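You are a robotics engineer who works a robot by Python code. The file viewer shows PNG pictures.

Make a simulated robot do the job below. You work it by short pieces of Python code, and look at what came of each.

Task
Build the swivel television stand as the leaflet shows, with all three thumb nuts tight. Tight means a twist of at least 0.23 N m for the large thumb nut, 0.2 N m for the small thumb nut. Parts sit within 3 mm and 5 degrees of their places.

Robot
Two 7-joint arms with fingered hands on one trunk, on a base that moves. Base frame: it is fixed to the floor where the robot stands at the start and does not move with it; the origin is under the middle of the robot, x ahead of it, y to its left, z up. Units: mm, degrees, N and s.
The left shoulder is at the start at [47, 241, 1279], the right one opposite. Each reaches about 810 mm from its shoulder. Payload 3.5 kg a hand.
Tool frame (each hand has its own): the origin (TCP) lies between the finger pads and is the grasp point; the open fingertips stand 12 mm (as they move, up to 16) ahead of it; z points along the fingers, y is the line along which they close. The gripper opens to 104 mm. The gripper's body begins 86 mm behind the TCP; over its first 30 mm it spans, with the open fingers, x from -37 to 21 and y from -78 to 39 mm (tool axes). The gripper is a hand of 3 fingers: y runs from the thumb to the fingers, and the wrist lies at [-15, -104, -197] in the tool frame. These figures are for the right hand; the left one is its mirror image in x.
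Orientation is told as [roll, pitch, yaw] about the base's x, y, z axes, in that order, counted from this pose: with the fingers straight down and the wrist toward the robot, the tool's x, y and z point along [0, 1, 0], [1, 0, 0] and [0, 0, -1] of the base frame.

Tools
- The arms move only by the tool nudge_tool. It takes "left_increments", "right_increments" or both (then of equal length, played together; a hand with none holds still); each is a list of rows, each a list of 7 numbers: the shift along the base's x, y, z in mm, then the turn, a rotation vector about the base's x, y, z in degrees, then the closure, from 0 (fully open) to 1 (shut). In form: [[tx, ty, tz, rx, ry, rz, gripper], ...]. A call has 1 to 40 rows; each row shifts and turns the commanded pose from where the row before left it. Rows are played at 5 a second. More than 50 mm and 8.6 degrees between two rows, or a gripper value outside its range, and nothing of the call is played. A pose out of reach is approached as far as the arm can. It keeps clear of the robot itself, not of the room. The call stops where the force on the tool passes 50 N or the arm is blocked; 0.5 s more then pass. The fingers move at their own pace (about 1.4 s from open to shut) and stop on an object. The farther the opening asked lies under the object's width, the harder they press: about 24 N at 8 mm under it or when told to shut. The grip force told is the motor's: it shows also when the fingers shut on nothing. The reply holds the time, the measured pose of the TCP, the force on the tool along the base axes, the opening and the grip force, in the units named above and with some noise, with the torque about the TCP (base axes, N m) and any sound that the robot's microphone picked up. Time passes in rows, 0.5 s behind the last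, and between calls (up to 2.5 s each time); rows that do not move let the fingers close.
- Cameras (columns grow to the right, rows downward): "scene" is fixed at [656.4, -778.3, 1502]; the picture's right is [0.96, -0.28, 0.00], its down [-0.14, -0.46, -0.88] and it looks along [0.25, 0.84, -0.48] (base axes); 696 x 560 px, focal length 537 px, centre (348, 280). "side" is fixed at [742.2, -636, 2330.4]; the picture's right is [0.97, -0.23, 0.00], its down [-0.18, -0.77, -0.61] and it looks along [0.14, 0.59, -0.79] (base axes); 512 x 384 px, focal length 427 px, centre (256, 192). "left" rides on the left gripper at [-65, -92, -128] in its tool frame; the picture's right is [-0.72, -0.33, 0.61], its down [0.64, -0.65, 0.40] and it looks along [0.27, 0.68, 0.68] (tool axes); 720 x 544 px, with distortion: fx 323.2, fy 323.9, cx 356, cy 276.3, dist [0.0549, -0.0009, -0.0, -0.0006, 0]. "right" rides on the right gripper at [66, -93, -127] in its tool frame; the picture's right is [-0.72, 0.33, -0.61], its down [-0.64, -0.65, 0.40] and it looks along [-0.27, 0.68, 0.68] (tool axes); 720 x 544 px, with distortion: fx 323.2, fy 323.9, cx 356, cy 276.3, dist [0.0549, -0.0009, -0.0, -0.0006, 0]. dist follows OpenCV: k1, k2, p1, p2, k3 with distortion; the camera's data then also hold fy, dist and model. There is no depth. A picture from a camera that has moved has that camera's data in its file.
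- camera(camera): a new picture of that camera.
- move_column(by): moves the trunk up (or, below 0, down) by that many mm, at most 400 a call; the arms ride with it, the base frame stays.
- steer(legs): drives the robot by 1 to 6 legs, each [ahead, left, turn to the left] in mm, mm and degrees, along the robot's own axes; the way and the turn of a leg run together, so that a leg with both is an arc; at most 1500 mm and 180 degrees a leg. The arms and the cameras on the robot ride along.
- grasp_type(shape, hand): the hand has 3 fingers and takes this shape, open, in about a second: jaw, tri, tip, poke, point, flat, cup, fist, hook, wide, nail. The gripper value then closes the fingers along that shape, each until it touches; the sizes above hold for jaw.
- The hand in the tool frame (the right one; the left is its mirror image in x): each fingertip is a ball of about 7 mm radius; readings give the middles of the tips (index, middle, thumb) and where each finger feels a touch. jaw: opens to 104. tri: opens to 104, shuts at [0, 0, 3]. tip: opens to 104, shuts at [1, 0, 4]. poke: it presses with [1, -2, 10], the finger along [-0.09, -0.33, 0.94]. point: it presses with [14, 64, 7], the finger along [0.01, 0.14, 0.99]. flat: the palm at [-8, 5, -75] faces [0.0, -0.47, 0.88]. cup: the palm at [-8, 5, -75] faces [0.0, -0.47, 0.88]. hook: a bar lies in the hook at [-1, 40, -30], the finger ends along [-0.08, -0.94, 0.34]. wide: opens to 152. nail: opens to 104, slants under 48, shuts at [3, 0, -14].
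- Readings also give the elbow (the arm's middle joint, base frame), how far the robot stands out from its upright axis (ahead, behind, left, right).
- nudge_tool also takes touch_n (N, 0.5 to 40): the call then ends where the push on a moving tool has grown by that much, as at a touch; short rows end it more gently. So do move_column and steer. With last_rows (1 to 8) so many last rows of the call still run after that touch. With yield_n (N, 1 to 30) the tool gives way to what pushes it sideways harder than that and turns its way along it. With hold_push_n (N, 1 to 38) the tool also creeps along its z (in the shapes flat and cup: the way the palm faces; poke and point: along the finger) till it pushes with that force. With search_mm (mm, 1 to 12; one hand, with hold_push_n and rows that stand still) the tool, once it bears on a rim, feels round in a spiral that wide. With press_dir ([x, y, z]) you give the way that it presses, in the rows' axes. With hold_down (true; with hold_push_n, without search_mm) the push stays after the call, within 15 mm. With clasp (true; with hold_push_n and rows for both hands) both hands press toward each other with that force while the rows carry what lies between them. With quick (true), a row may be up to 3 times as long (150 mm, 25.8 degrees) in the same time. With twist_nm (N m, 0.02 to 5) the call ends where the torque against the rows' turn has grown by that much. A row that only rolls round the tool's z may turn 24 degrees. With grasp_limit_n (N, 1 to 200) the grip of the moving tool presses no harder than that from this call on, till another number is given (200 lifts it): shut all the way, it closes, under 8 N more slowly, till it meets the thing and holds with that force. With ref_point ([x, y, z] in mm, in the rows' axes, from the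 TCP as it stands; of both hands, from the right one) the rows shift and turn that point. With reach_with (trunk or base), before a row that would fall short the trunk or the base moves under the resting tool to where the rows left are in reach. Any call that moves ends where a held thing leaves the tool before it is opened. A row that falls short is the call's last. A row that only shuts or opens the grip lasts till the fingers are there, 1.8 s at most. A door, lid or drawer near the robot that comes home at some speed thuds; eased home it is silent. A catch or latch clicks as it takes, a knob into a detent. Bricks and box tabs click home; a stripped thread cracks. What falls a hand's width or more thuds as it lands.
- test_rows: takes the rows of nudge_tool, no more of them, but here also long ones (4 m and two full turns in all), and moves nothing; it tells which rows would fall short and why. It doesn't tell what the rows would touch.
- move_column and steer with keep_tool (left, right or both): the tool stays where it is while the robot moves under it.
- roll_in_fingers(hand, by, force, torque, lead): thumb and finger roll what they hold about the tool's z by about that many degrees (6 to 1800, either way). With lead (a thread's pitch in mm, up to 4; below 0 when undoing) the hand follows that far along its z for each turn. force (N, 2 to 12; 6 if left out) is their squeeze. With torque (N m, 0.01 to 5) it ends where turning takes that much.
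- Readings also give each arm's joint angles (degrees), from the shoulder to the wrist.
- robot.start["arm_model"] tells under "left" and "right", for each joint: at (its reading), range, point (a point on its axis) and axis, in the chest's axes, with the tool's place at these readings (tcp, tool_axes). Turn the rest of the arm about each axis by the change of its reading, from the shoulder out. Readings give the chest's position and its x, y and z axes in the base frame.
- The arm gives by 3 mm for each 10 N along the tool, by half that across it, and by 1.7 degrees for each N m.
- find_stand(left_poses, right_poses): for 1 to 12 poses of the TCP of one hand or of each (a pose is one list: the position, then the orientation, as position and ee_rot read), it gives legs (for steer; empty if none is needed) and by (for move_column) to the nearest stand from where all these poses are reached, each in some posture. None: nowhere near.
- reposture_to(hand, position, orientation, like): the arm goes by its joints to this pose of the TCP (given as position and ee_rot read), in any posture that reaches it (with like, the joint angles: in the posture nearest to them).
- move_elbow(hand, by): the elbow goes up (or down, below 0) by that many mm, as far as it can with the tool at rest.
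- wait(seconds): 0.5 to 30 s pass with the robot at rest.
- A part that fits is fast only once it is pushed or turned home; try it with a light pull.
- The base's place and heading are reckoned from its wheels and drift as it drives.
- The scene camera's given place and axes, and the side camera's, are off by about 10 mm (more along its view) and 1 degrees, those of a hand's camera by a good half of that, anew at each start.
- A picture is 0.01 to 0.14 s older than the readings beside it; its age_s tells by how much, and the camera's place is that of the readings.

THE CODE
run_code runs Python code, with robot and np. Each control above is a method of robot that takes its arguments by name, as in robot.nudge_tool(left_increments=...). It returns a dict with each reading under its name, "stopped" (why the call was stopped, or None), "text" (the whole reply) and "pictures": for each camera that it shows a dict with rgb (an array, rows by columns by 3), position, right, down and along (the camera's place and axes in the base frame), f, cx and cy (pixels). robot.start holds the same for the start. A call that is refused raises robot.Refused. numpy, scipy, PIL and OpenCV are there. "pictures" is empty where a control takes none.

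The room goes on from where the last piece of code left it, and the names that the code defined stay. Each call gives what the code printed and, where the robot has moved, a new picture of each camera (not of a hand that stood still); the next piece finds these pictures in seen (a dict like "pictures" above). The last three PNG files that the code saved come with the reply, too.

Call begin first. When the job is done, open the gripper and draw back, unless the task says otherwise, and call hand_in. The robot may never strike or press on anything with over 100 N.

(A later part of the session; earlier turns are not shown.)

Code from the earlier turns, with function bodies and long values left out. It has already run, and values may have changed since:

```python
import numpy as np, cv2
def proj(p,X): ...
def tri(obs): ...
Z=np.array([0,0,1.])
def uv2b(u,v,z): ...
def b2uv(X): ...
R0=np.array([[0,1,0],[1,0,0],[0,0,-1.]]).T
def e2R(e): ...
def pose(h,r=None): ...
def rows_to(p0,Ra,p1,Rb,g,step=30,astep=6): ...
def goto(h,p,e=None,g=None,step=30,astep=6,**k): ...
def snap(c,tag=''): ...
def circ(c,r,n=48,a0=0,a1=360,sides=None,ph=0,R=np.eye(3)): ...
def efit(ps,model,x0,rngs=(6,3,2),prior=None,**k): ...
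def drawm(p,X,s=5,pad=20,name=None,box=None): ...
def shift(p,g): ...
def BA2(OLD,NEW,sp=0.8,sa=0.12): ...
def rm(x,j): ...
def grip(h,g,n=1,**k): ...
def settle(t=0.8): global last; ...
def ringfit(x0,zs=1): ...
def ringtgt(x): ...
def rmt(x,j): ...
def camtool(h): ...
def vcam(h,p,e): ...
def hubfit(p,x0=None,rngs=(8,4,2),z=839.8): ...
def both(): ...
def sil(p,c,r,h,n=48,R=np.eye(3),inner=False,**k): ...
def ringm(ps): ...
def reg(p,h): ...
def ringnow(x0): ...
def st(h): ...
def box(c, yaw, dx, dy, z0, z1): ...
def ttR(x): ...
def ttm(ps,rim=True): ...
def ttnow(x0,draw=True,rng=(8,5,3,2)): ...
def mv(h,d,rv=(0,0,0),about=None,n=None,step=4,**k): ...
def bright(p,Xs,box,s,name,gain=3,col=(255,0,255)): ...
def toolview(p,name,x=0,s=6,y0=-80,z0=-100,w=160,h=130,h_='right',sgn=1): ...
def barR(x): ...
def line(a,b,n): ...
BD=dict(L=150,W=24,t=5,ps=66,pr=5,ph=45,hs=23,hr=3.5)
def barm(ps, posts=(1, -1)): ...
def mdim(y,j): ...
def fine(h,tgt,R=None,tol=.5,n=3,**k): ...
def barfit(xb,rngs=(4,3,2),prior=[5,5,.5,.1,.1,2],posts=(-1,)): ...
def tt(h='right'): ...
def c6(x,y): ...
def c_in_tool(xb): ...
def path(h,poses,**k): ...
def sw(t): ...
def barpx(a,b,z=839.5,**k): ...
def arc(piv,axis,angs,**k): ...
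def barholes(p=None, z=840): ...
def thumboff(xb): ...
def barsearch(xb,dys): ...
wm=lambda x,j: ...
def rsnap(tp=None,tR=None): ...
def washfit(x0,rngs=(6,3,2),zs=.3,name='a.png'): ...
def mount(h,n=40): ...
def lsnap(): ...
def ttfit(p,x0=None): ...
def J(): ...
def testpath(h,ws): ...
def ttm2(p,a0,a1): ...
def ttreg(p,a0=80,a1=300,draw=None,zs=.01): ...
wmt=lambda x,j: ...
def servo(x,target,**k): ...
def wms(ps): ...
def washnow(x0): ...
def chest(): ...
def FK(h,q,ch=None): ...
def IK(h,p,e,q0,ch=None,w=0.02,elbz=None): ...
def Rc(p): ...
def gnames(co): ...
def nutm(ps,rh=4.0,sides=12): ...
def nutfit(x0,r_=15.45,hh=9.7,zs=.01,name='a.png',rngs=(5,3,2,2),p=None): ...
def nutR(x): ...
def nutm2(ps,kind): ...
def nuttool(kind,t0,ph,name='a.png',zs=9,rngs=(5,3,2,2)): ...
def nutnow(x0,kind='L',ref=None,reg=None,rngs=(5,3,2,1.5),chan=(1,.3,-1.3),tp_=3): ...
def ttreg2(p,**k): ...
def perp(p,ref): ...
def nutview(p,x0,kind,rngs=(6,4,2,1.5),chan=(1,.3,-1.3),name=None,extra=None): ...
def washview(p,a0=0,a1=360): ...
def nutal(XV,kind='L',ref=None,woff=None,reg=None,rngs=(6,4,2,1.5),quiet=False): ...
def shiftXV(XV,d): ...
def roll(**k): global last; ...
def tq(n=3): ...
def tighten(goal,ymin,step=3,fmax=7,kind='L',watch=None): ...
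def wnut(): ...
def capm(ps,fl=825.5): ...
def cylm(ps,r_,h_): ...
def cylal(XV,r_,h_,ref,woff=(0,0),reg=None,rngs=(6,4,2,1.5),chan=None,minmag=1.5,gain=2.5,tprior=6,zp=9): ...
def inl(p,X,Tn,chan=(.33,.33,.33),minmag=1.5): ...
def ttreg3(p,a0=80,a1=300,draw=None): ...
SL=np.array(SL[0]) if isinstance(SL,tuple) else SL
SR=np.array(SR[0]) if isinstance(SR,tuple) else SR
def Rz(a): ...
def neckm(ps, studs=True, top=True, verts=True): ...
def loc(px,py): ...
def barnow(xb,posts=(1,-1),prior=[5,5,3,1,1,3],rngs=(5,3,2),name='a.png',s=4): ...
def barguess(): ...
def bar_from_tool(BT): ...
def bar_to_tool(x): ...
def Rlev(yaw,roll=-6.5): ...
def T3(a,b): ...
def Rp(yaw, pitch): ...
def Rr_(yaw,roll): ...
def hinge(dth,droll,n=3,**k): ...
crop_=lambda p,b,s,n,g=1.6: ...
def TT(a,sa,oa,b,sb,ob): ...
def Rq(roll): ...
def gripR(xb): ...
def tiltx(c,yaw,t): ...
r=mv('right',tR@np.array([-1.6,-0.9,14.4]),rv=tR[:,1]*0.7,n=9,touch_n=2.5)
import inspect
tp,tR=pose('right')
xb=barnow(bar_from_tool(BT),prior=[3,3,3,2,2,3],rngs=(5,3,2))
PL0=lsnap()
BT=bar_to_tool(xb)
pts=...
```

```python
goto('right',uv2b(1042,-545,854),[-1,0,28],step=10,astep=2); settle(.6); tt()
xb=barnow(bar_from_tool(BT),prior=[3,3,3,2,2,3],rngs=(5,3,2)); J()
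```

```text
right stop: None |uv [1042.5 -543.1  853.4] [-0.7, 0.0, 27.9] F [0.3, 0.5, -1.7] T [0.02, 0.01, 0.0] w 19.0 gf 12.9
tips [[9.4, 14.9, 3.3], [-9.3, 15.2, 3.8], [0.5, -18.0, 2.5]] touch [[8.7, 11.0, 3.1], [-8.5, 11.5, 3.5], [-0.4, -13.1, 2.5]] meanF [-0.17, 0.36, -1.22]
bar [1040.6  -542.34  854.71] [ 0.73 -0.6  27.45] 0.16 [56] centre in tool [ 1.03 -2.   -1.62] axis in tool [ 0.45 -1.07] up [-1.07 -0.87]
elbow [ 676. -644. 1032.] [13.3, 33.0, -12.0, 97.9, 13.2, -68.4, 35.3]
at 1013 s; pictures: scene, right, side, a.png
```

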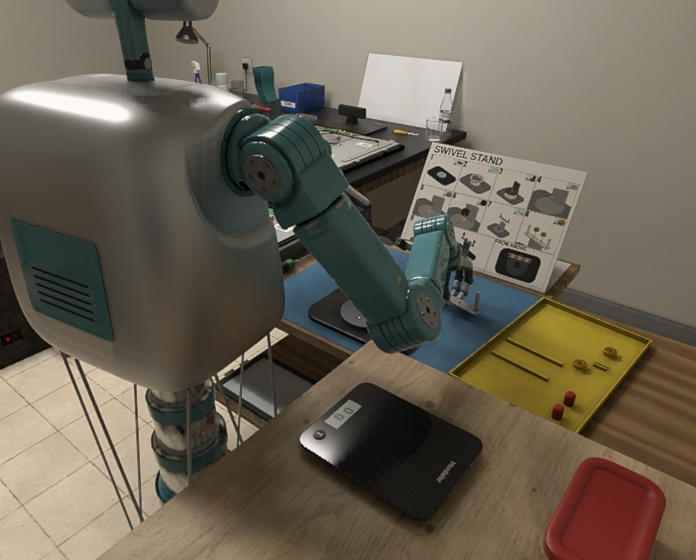

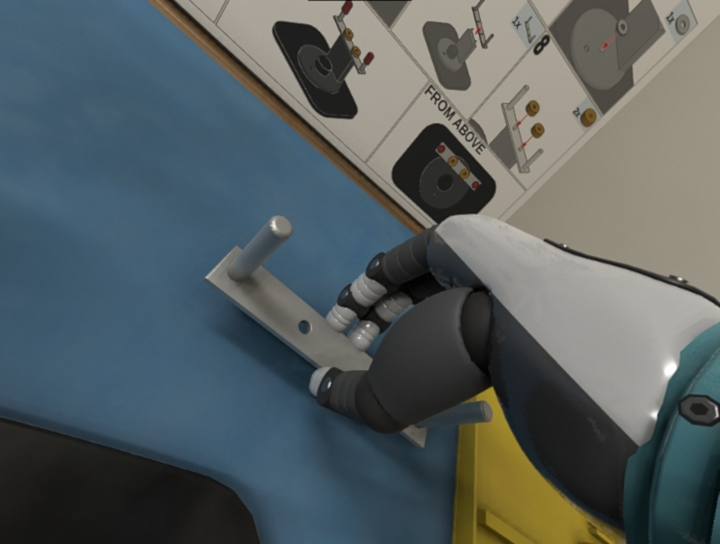

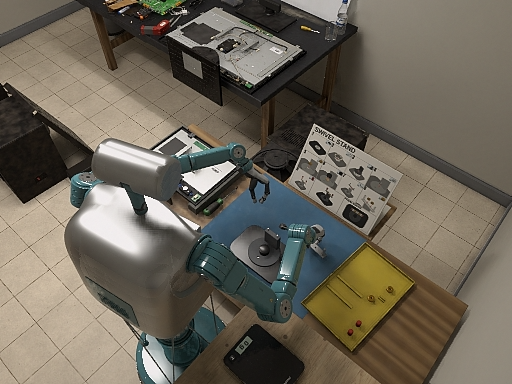

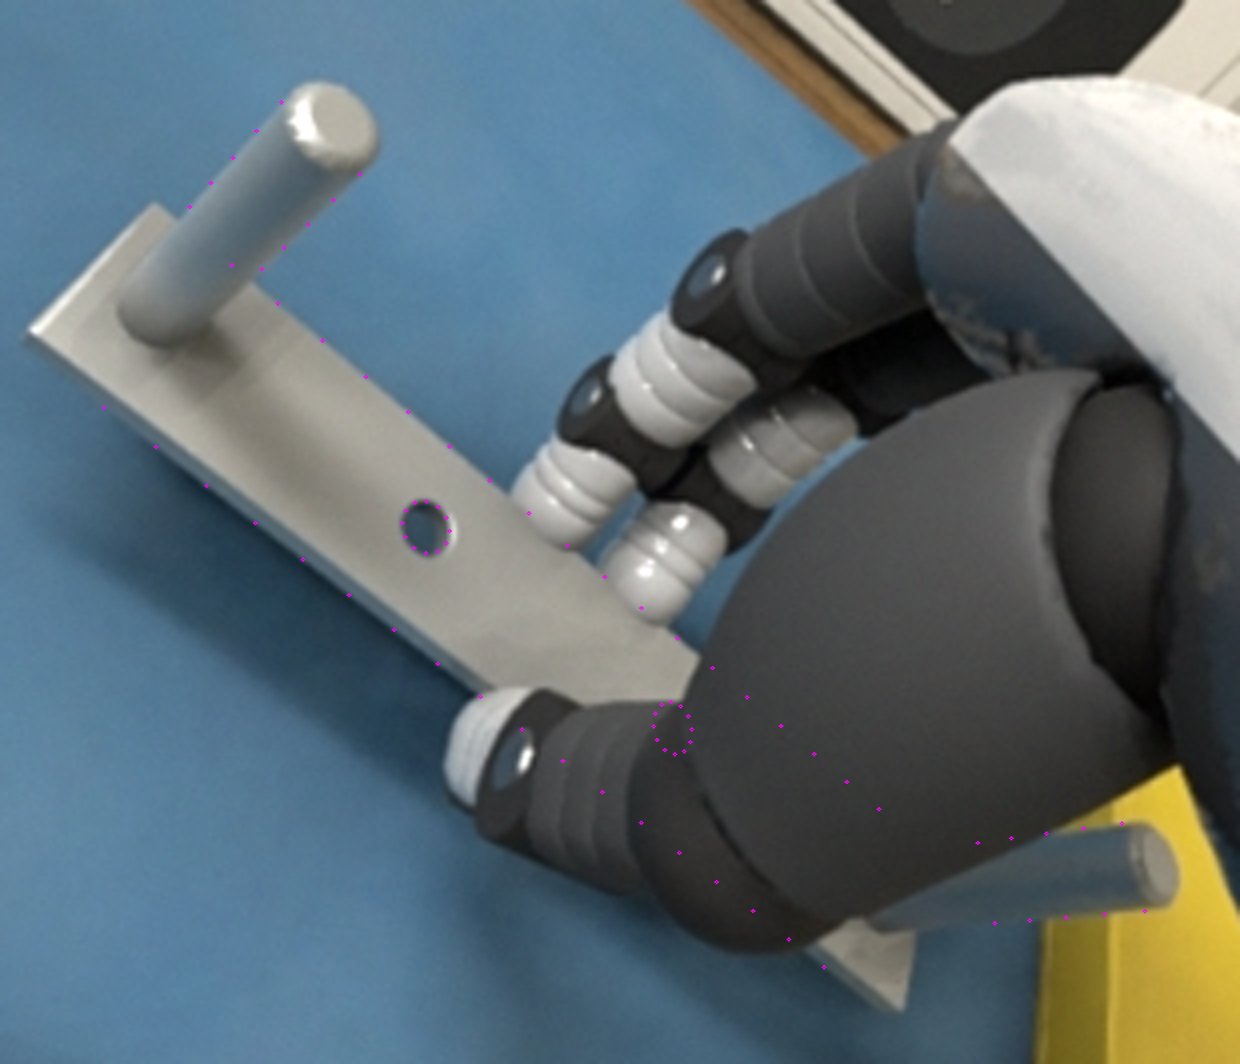

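```python
BT=bar_to_tool(xb)
goto('right',uv2b(1020,-490,958),[-1,0.5,33],step=10,astep=2,)
goto('right',uv2b(975,-426,956),[-1,0.8,35.6],step=10,astep=2); settle(.8); tt()
xb=barnow(bar_from_tool(BT),prior=[3,3,3,2,2,3],rngs=(5,3,2)); J()
PR1=rsnap(); PL1=lsnap()
print(proj(PR1,SL),proj(PR1,SR),proj(PL1,SL),proj(PL1,SR))
bright(PR1,[SL,SR],(220,290,440,500),5,'b.png',gain=1.5)
q2=dict(PL1); q2['rgb']=np.clip(PL1['rgb']*1.3,0,255).astype(np.uint8); drawm(q2,np.r_[barm([PL1],(1,-1))(xb,0)[0],[SL,SR]],s=4,pad=25,name='c.png')
```

```text
right stop: None |uv [1020.3 -490.2  957.8] [-1.4, 0.2, 33.3] F [-0.1, 1.0, -1.1] T [-0.03, 0.0, -0.01] w 19.0 gf 12.8
right stop: None |uv [ 975.1 -426.9  955.3] [-1.1, 1.0, 35.3] F [-1.0, -0.1, -1.9] T [-0.02, -0.02, 0.0] w 19.0 gf 13.2
tips [[8.8, 15.8, 4.5], [-8.5, 14.9, 4.0], [1.1, -18.3, 2.8]] touch [[9.0, 11.8, 3.7], [-7.8, 9.5, 4.0], [1.2, -13.3, 2.8]] meanF [0.22, 0.07, -1.19]
bar [ 973.49 -425.75  956.77] [-1.11 -0.33 34.03] 0.22 [59] centre in tool [ 1.55 -1.96 -1.46] axis in tool [ 1.39 -0.02] up [-0.   -0.73]
elbow [ 702. -611. 1021.] [19.0, 27.8, -21.0, 124.1, 10.1, -97.4, 39.5]
[[249.76 392.8 ]] [[321.87 444.13]] [[585.15 238.96]] [[607.96 186.26]]
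at 1019 s; pictures: scene, right, side, a.png, b.png, c.png
```

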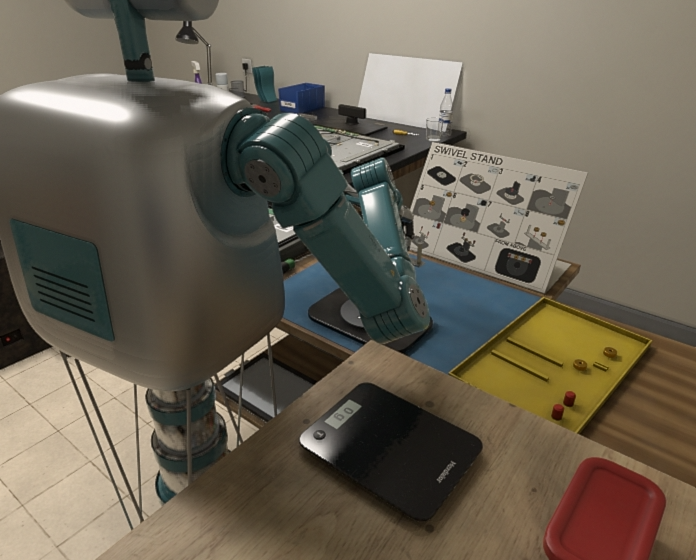

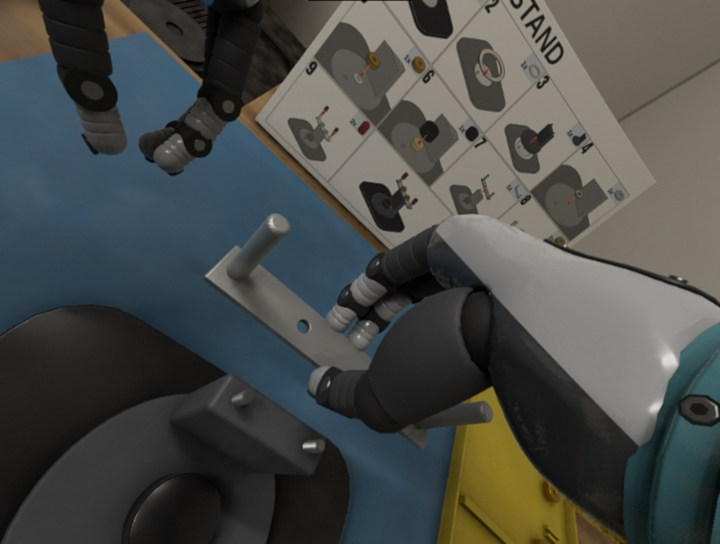

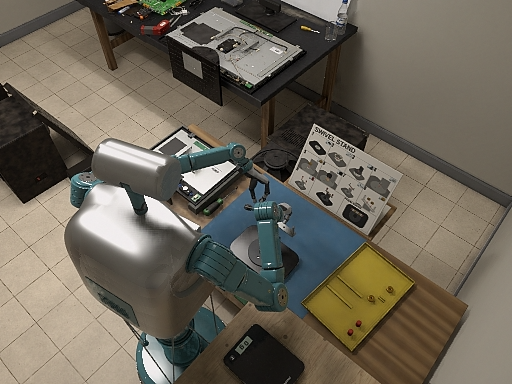

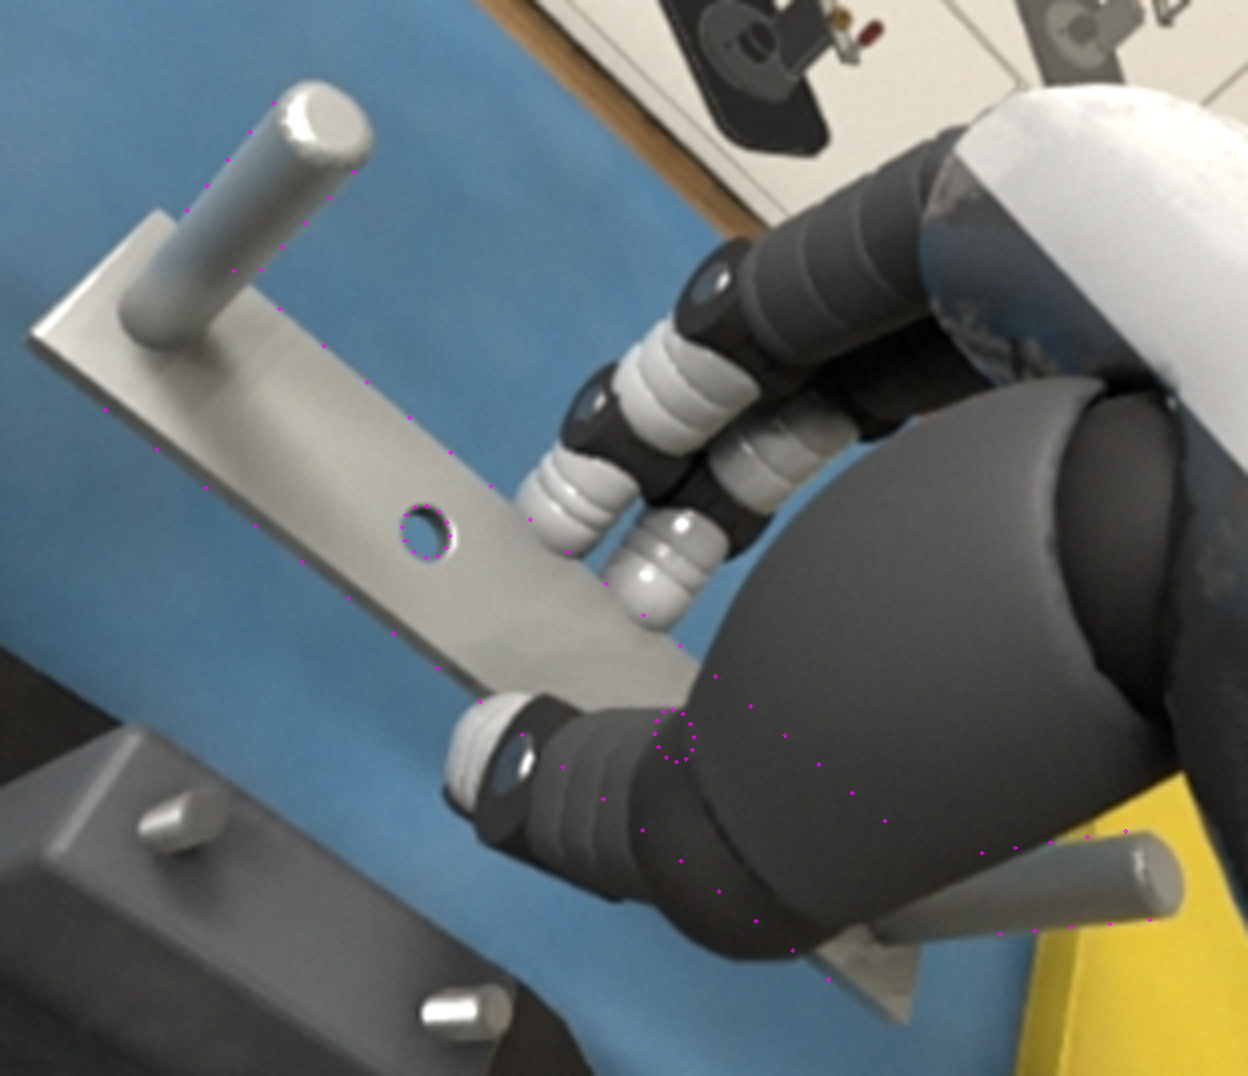

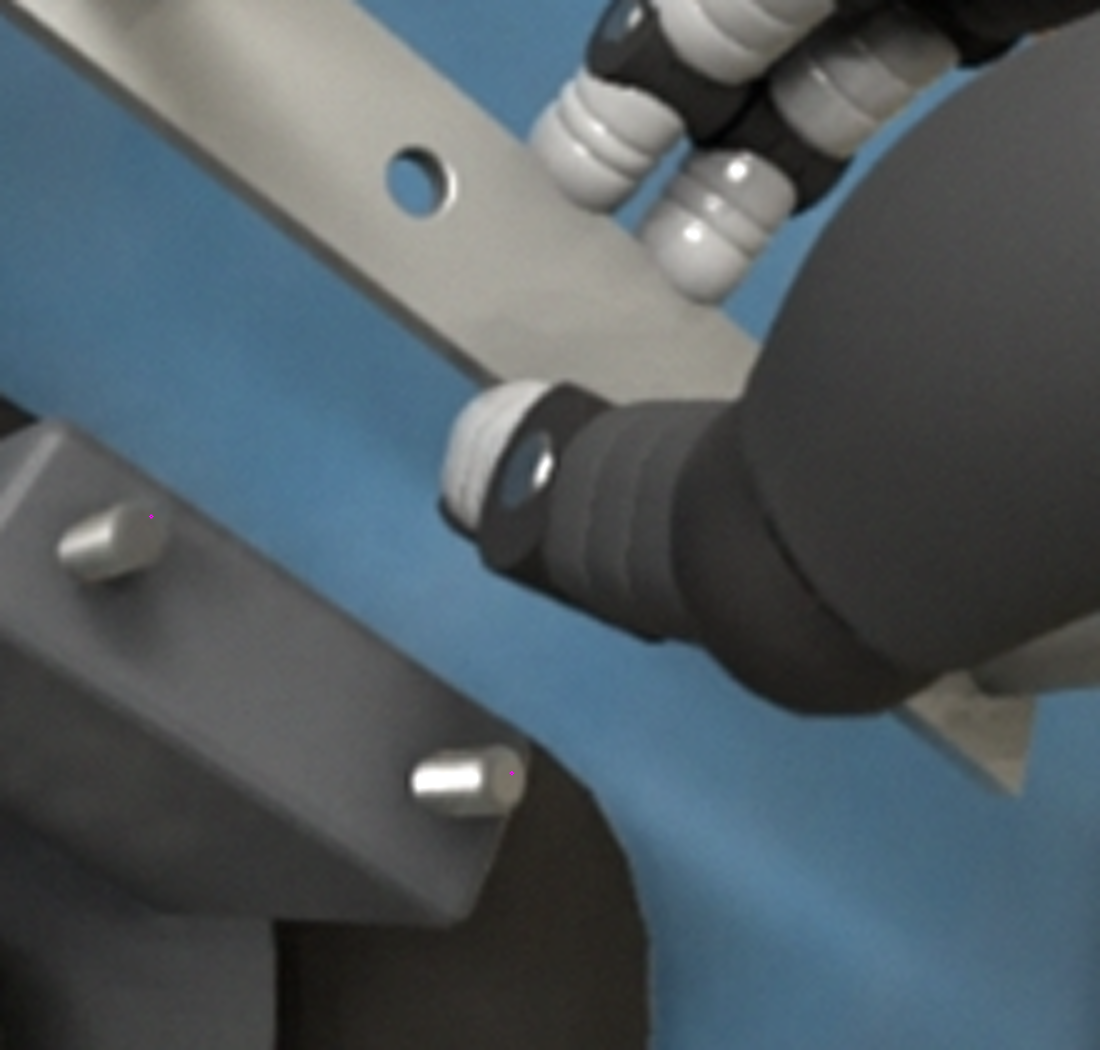

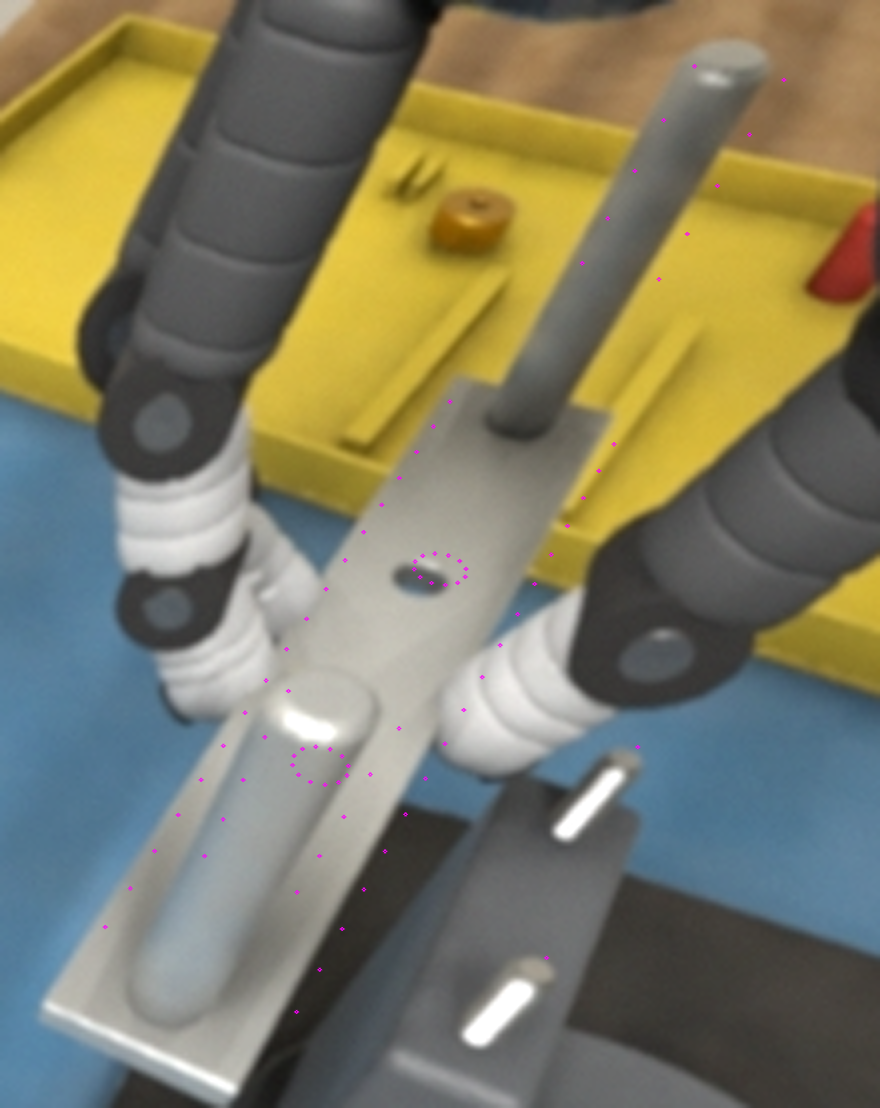

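```python
print(BD)
xl,e,n=efit([PL1],barm([PL1],(1,-1)),xb+np.r_[uv2b(2.5,0,-1.0)-uv2b(0,0,0),0,0,0],rngs=(6,4,2),prior=[4,4,4,1,1,1.5]); print(b2uv(xl[:3]),xl[3:],e,n)
drawm(q2,np.r_[barm([PL1],(1,-1))(xl,0)[0]],s=4,pad=25,name='c.png')
```

```text
{'L': 150, 'W': 24, 't': 4, 'ps': 66, 'pr': 5, 'ph': 45, 'hs': 23, 'hr': 3.5}
[ 975.15 -422.89  956.32] [-0.95  0.09 34.14] 0.16 [70]
at 1019 s; pictures: c.png
```

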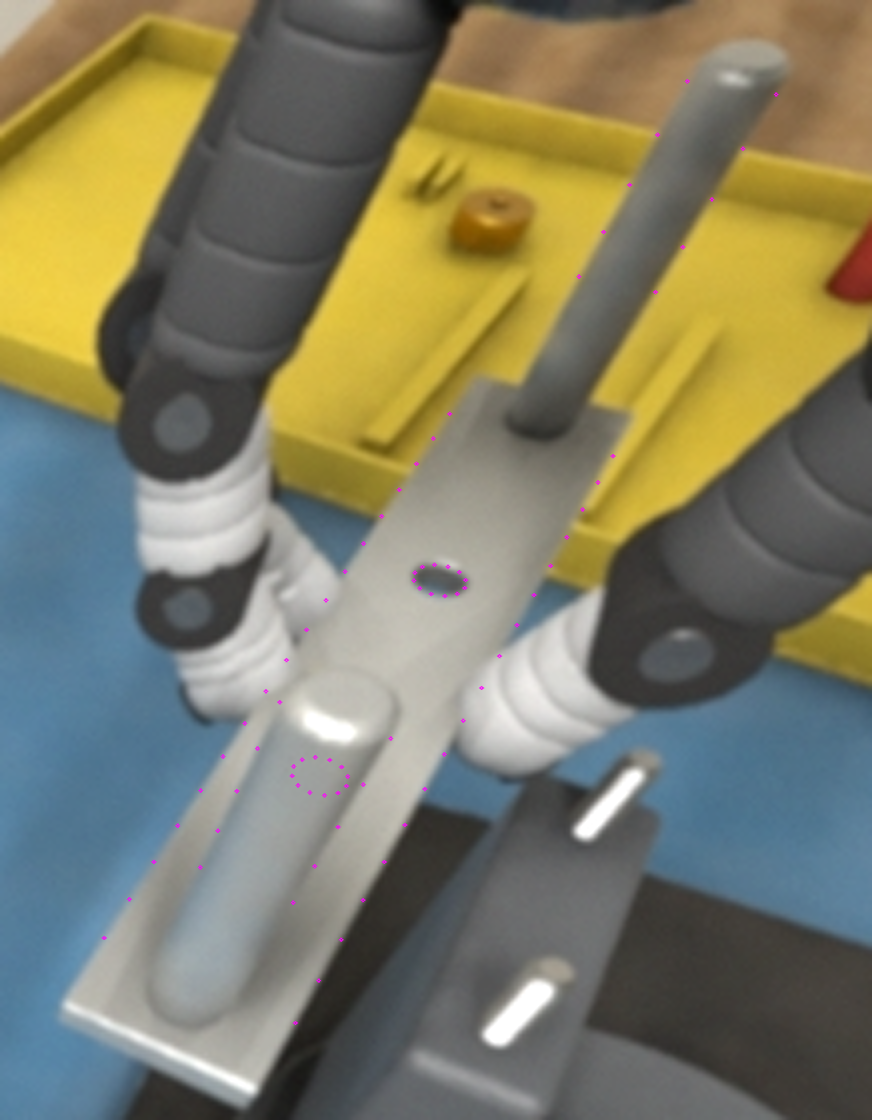

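```python
PLc=dict(PL1); PLc['position']=PL1['position']+(xb[:3]-xl[:3])
sl,e1=tri([(PR1,(247.2,396.6)),(PLc,(582.15,242.5))]); sr,e2=tri([(PR1,(320.2,445.6)),(PLc,(604.2,190.0))])
print(b2uv(sl),e1,b2uv(sr),e2,np.linalg.norm(sl-sr))
def studm(ps,hs=23):
    # x: centre between the stud tops, yaw, hs, height
    def m(x,j):
        Rm=Rz(x[3]); cam=ps[j]['position']; out=[]
        for s in (1,-1):
            t=x[:3]+s*Rm[:,1]*x[4]; w=np.cross(Z,cam-t); w/=np.linalg.norm(w)
            for s2 in (1,-1): out.append(line(t+s2*w*x[5]-Z*12,t+s2*w*x[5],6))
            a=np.degrees(np.arctan2(*(t-cam)[1::-1]))
            out.append(circ(t,x[5],7,a-80,a+80))
        return np.concatenate([a for a,b in out]),np.concatenate([b for a,b in out])
    return m
d=sl-sr; xs0=np.r_[(sl+sr)/2,np.degrees(np.arctan2(d[1],d[0]))-90,np.linalg.norm(d)/2,3.0]; print(xs0)
xs,e,n=efit([PR1,PLc],studm([PR1,PLc]),xs0,rngs=(2,1.5),prior=[2,2,2,2,1,.3]); print(b2uv(xs[:3]),xs[3:],e,n)
for p,j,nm in ((PR1,0,'a.png'),(PLc,1,'b.png')):
    q=dict(p); q['rgb']=np.clip(p['rgb']*1.5,0,255).astype(np.uint8); drawm(q,studm([PR1,PLc])(xs,j)[0],s=8,pad=15,name=nm)
```

```text
[ 936.16 -401.55  940.3 ] [0.4, 0.4] [ 935.69 -447.81  940.1 ] [0.1, 0.1] 46.25548616110315
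[1006.8   206.55  940.2    35.41   23.13    3.  ]
[ 936.14 -425.29  939.8 ] [34.98 23.14  2.6 ] 0.33 [36, 38]
at 1019 s; pictures: a.png, b.png
```

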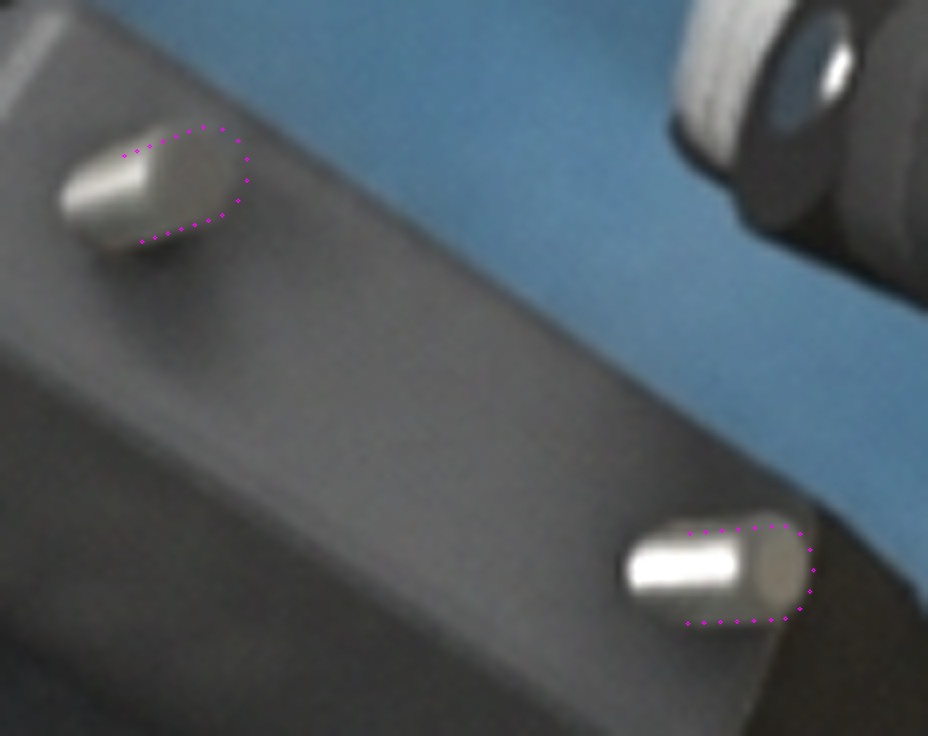

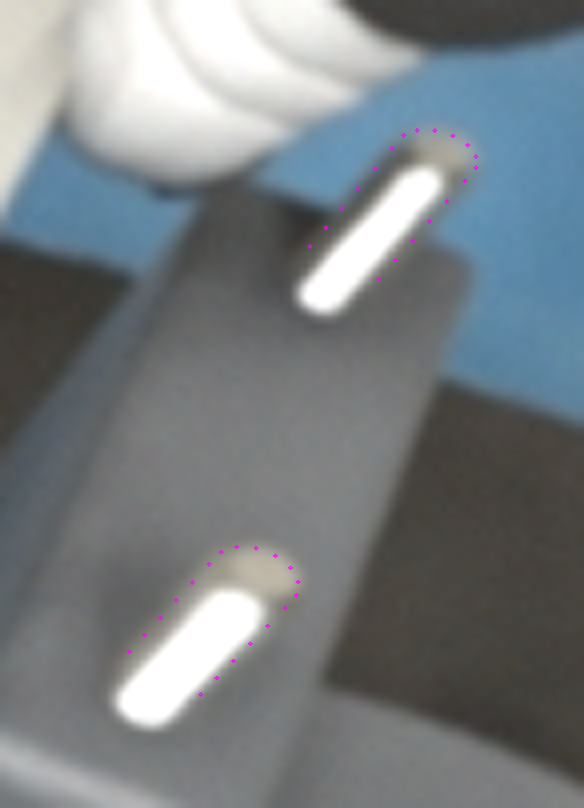

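```python
SC=uv2b(936.0,-424.9,940.0); SY=35.2
BT=bar_to_tool(xb)
d=SC+Z*12-xb[:3]
mv('right',d,rv=(1.0,0.15,1.1),about=xb[:3],step=5); settle(.8); tt()
xb=barnow(bar_from_tool(BT),prior=[3,3,3,2,2,3],rngs=(5,3,2)); J()
import cv2
def lreg(ref,boxes):
    p=snap('left'); q=dict(ref); q['rgb']=p['rgb']; sh=[]
    for (a,b,c,d) in boxes:
        A=cv2.cvtColor(ref['rgb'][b:d,a:c],cv2.COLOR_RGB2GRAY).astype(np.float32); B=cv2.cvtColor(p['rgb'],cv2.COLOR_RGB2GRAY).astype(np.float32)
        W=np.array([[1,0,a],[0,1,b]],np.float32)
        try:
            cc,W=cv2.findTransformECC(A,B,W,cv2.MOTION_TRANSLATION,(3,100,1e-5),None,3); sh.append((round(float(W[0,2]-a),2),round(float(W[1,2]-b),2),round(float(cc),3)))
        except Exception as e: sh.append(None)
    print('left shifts',sh); return q
PL2=lreg(PLc,[(560,295,700,400),(620,260,715,330),(300,20,420,110)])
xl,e,n=efit([PL2],barm([PL2],(1,-1)),xb,rngs=(6,4,2),prior=[4,4,4,1,1,1.5]); print(b2uv(xl[:3]),xl[3:],e,n)
q2=dict(PL2); q2['rgb']=np.clip(PL2['rgb']*1.3,0,255).astype(np.uint8); drawm(q2,np.r_[barm([PL2],(1,-1))(xl,0)[0],[sl,sr]],s=4,pad=35,name='c.png')
```

```text
right stop: None |uv [ 938.1 -426.1  950.8] [-0.1, 0.5, 36.4] F [-0.7, 0.0, -2.0] T [-0.01, -0.01, -0.02] w 19.0 gf 12.7
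tips [[8.8, 15.8, 4.5], [-8.7, 15.0, 4.1], [-0.3, -18.4, 3.5]] touch [[8.3, 10.4, 3.6], [-9.0, 10.3, 4.0], [-0.9, -12.9, 3.2]] meanF [0.2, 0.16, -1.57]
bar [ 936.04 -424.66  952.22] [-0.08 -0.13 35.2 ] 0.18 [59] centre in tool [ 1.3  -2.06 -1.5 ] axis in tool [1.21 0.03] up [ 0.04 -0.56]
elbow [ 671. -627. 1019.] [12.5, 30.0, -21.3, 131.6, 9.0, -97.0, 42.3]
left shifts [(0.68, 1.71, 0.682), (0.98, 1.4, 0.986), (-0.05, 0.04, 1.0)]
[ 936.22 -426.74  950.24] [-0.67 -0.03 35.37] 0.23 [76]
at 1021 s; pictures: scene, right, side, a.png, c.png
```

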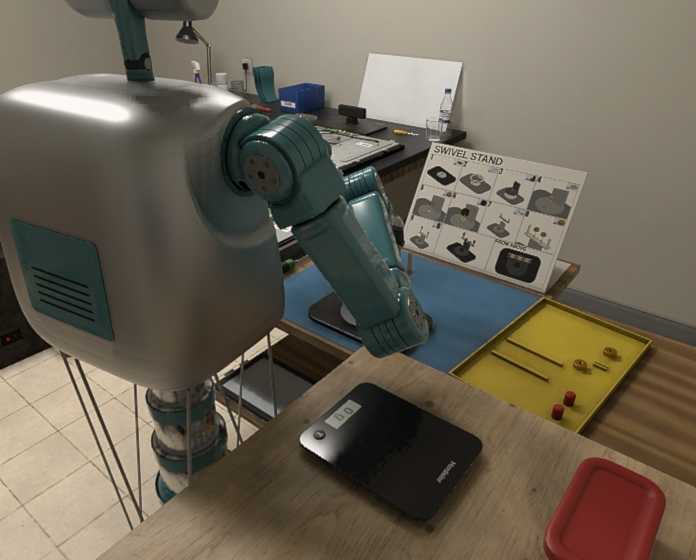

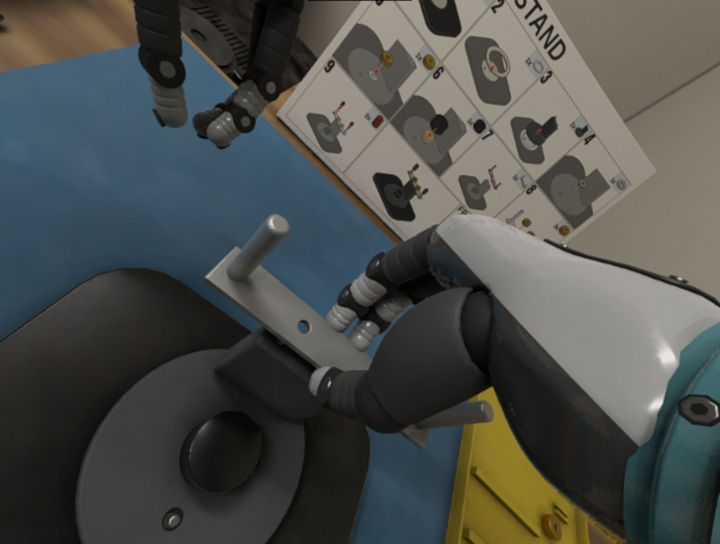

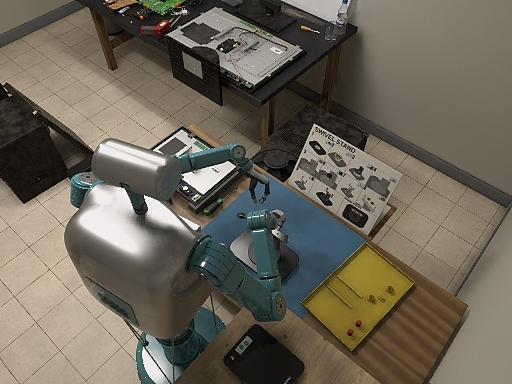

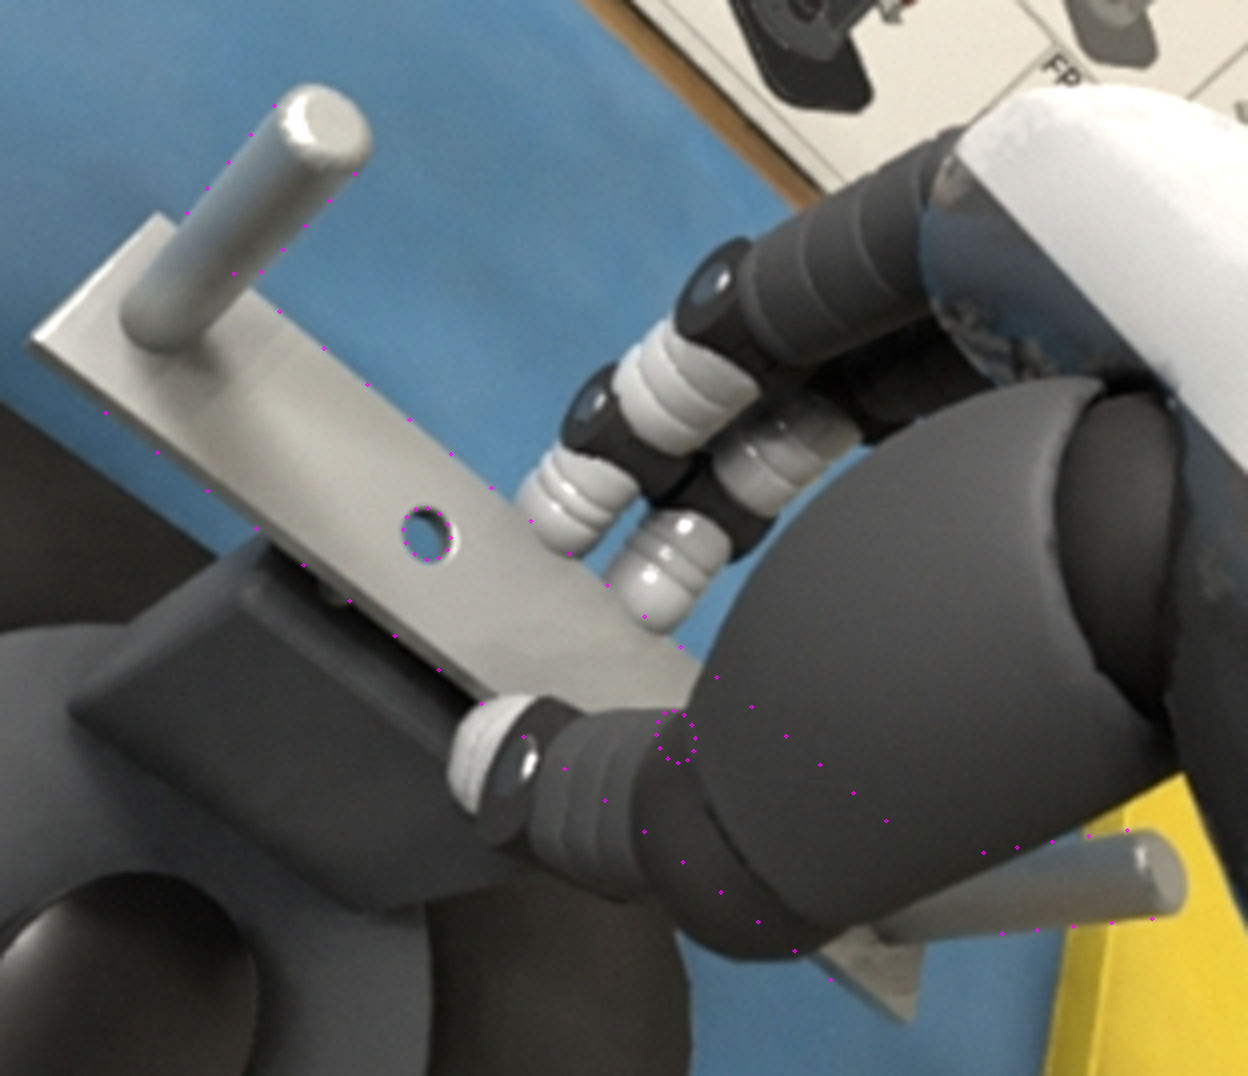

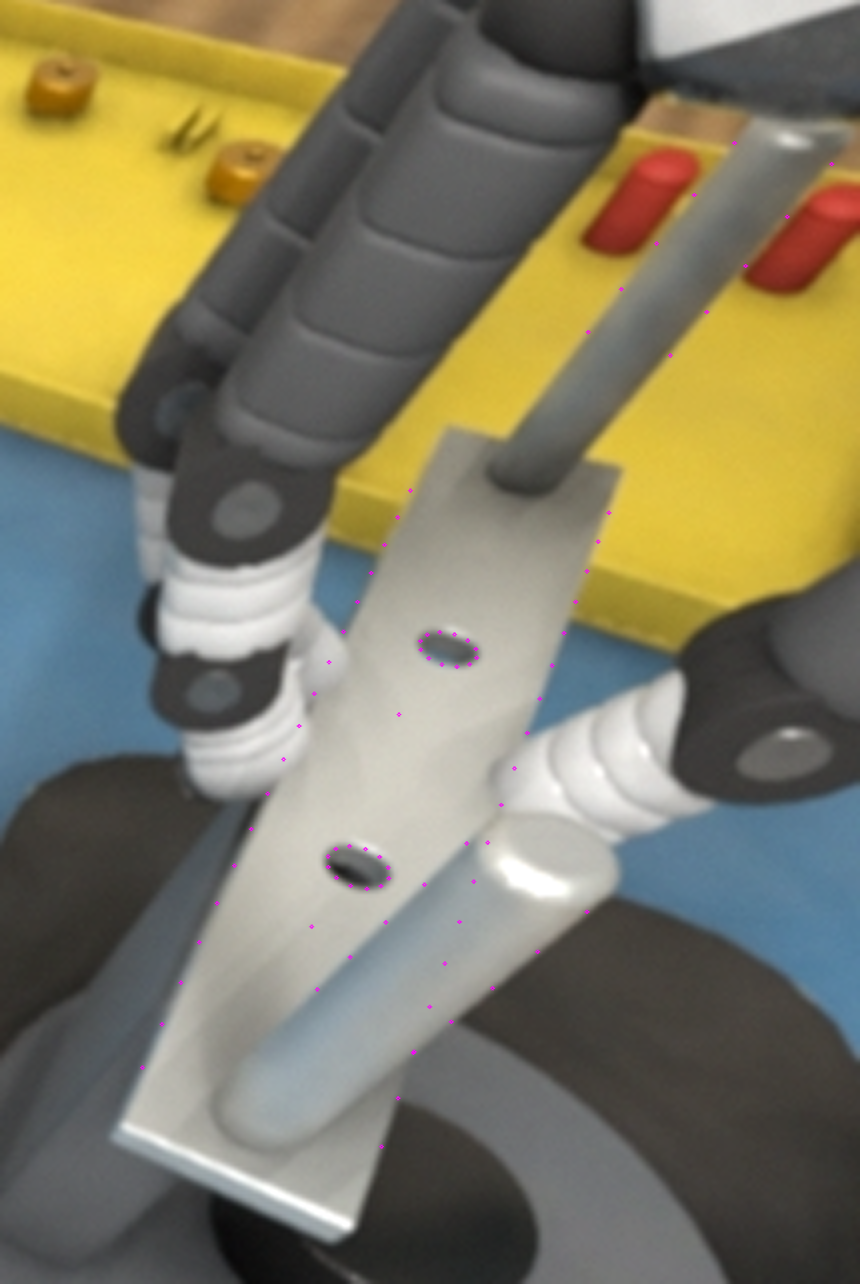

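```python
BT=bar_to_tool(xb)
r=mv('right',(0,0,-14),n=14,touch_n=1.6); settle(.6); tt(); st('right')
xb=barnow(bar_from_tool(BT),prior=[3,3,3,2,2,3],rngs=(5,3,2))
PL2=lreg(PLc,[(620,260,715,330)])
xl,e,n=efit([PL2],barm([PL2],(1,-1)),xb,rngs=(6,4,2),prior=[4,4,4,1,1,1.5]); print(b2uv(xl[:3]),xl[3:],e,n)
q2=dict(PL2); q2['rgb']=np.clip(PL2['rgb']*1.3,0,255).astype(np.uint8); drawm(q2,np.r_[barm([PL2],(1,-1))(xl,0)[0],[sl,sr]],s=4,pad=35,name='c.png')
```

```text
right stop: None |uv [ 938.2 -426.   937.8] [-0.1, 0.5, 36.4] F [0.2, -0.5, -1.5] T [-0.03, 0.0, 0.03] w 19.0 gf 13.1
tips [[8.8, 15.8, 4.5], [-8.7, 15.0, 4.1], [-0.3, -18.4, 3.5]] touch [[9.2, 10.5, 3.3], [-9.4, 9.2, 4.2], [-0.5, -12.9, 2.6]] meanF [-0.04, -0.06, -1.61]
right stop: None |uv [ 938.3 -426.3  937.7] [-0.1, 0.5, 36.4] F [0.1, 0.0, -1.5] T [0.01, 0.01, -0.01] w 19.0 gf 12.7
bar [ 936.19 -425.12  939.43] [-0.39 -0.06 35.14] 0.33 [59] centre in tool [ 1.23 -2.12 -1.71] axis in tool [1.26 0.24] up [ 0.25 -0.32]
left shifts [(1.94, 2.54, 0.971)]
[ 935.43 -426.49  935.74] [-0.91  0.24 35.36] 0.4 [77]
at 1025 s; pictures: scene, right, side, a.png, c.png
```

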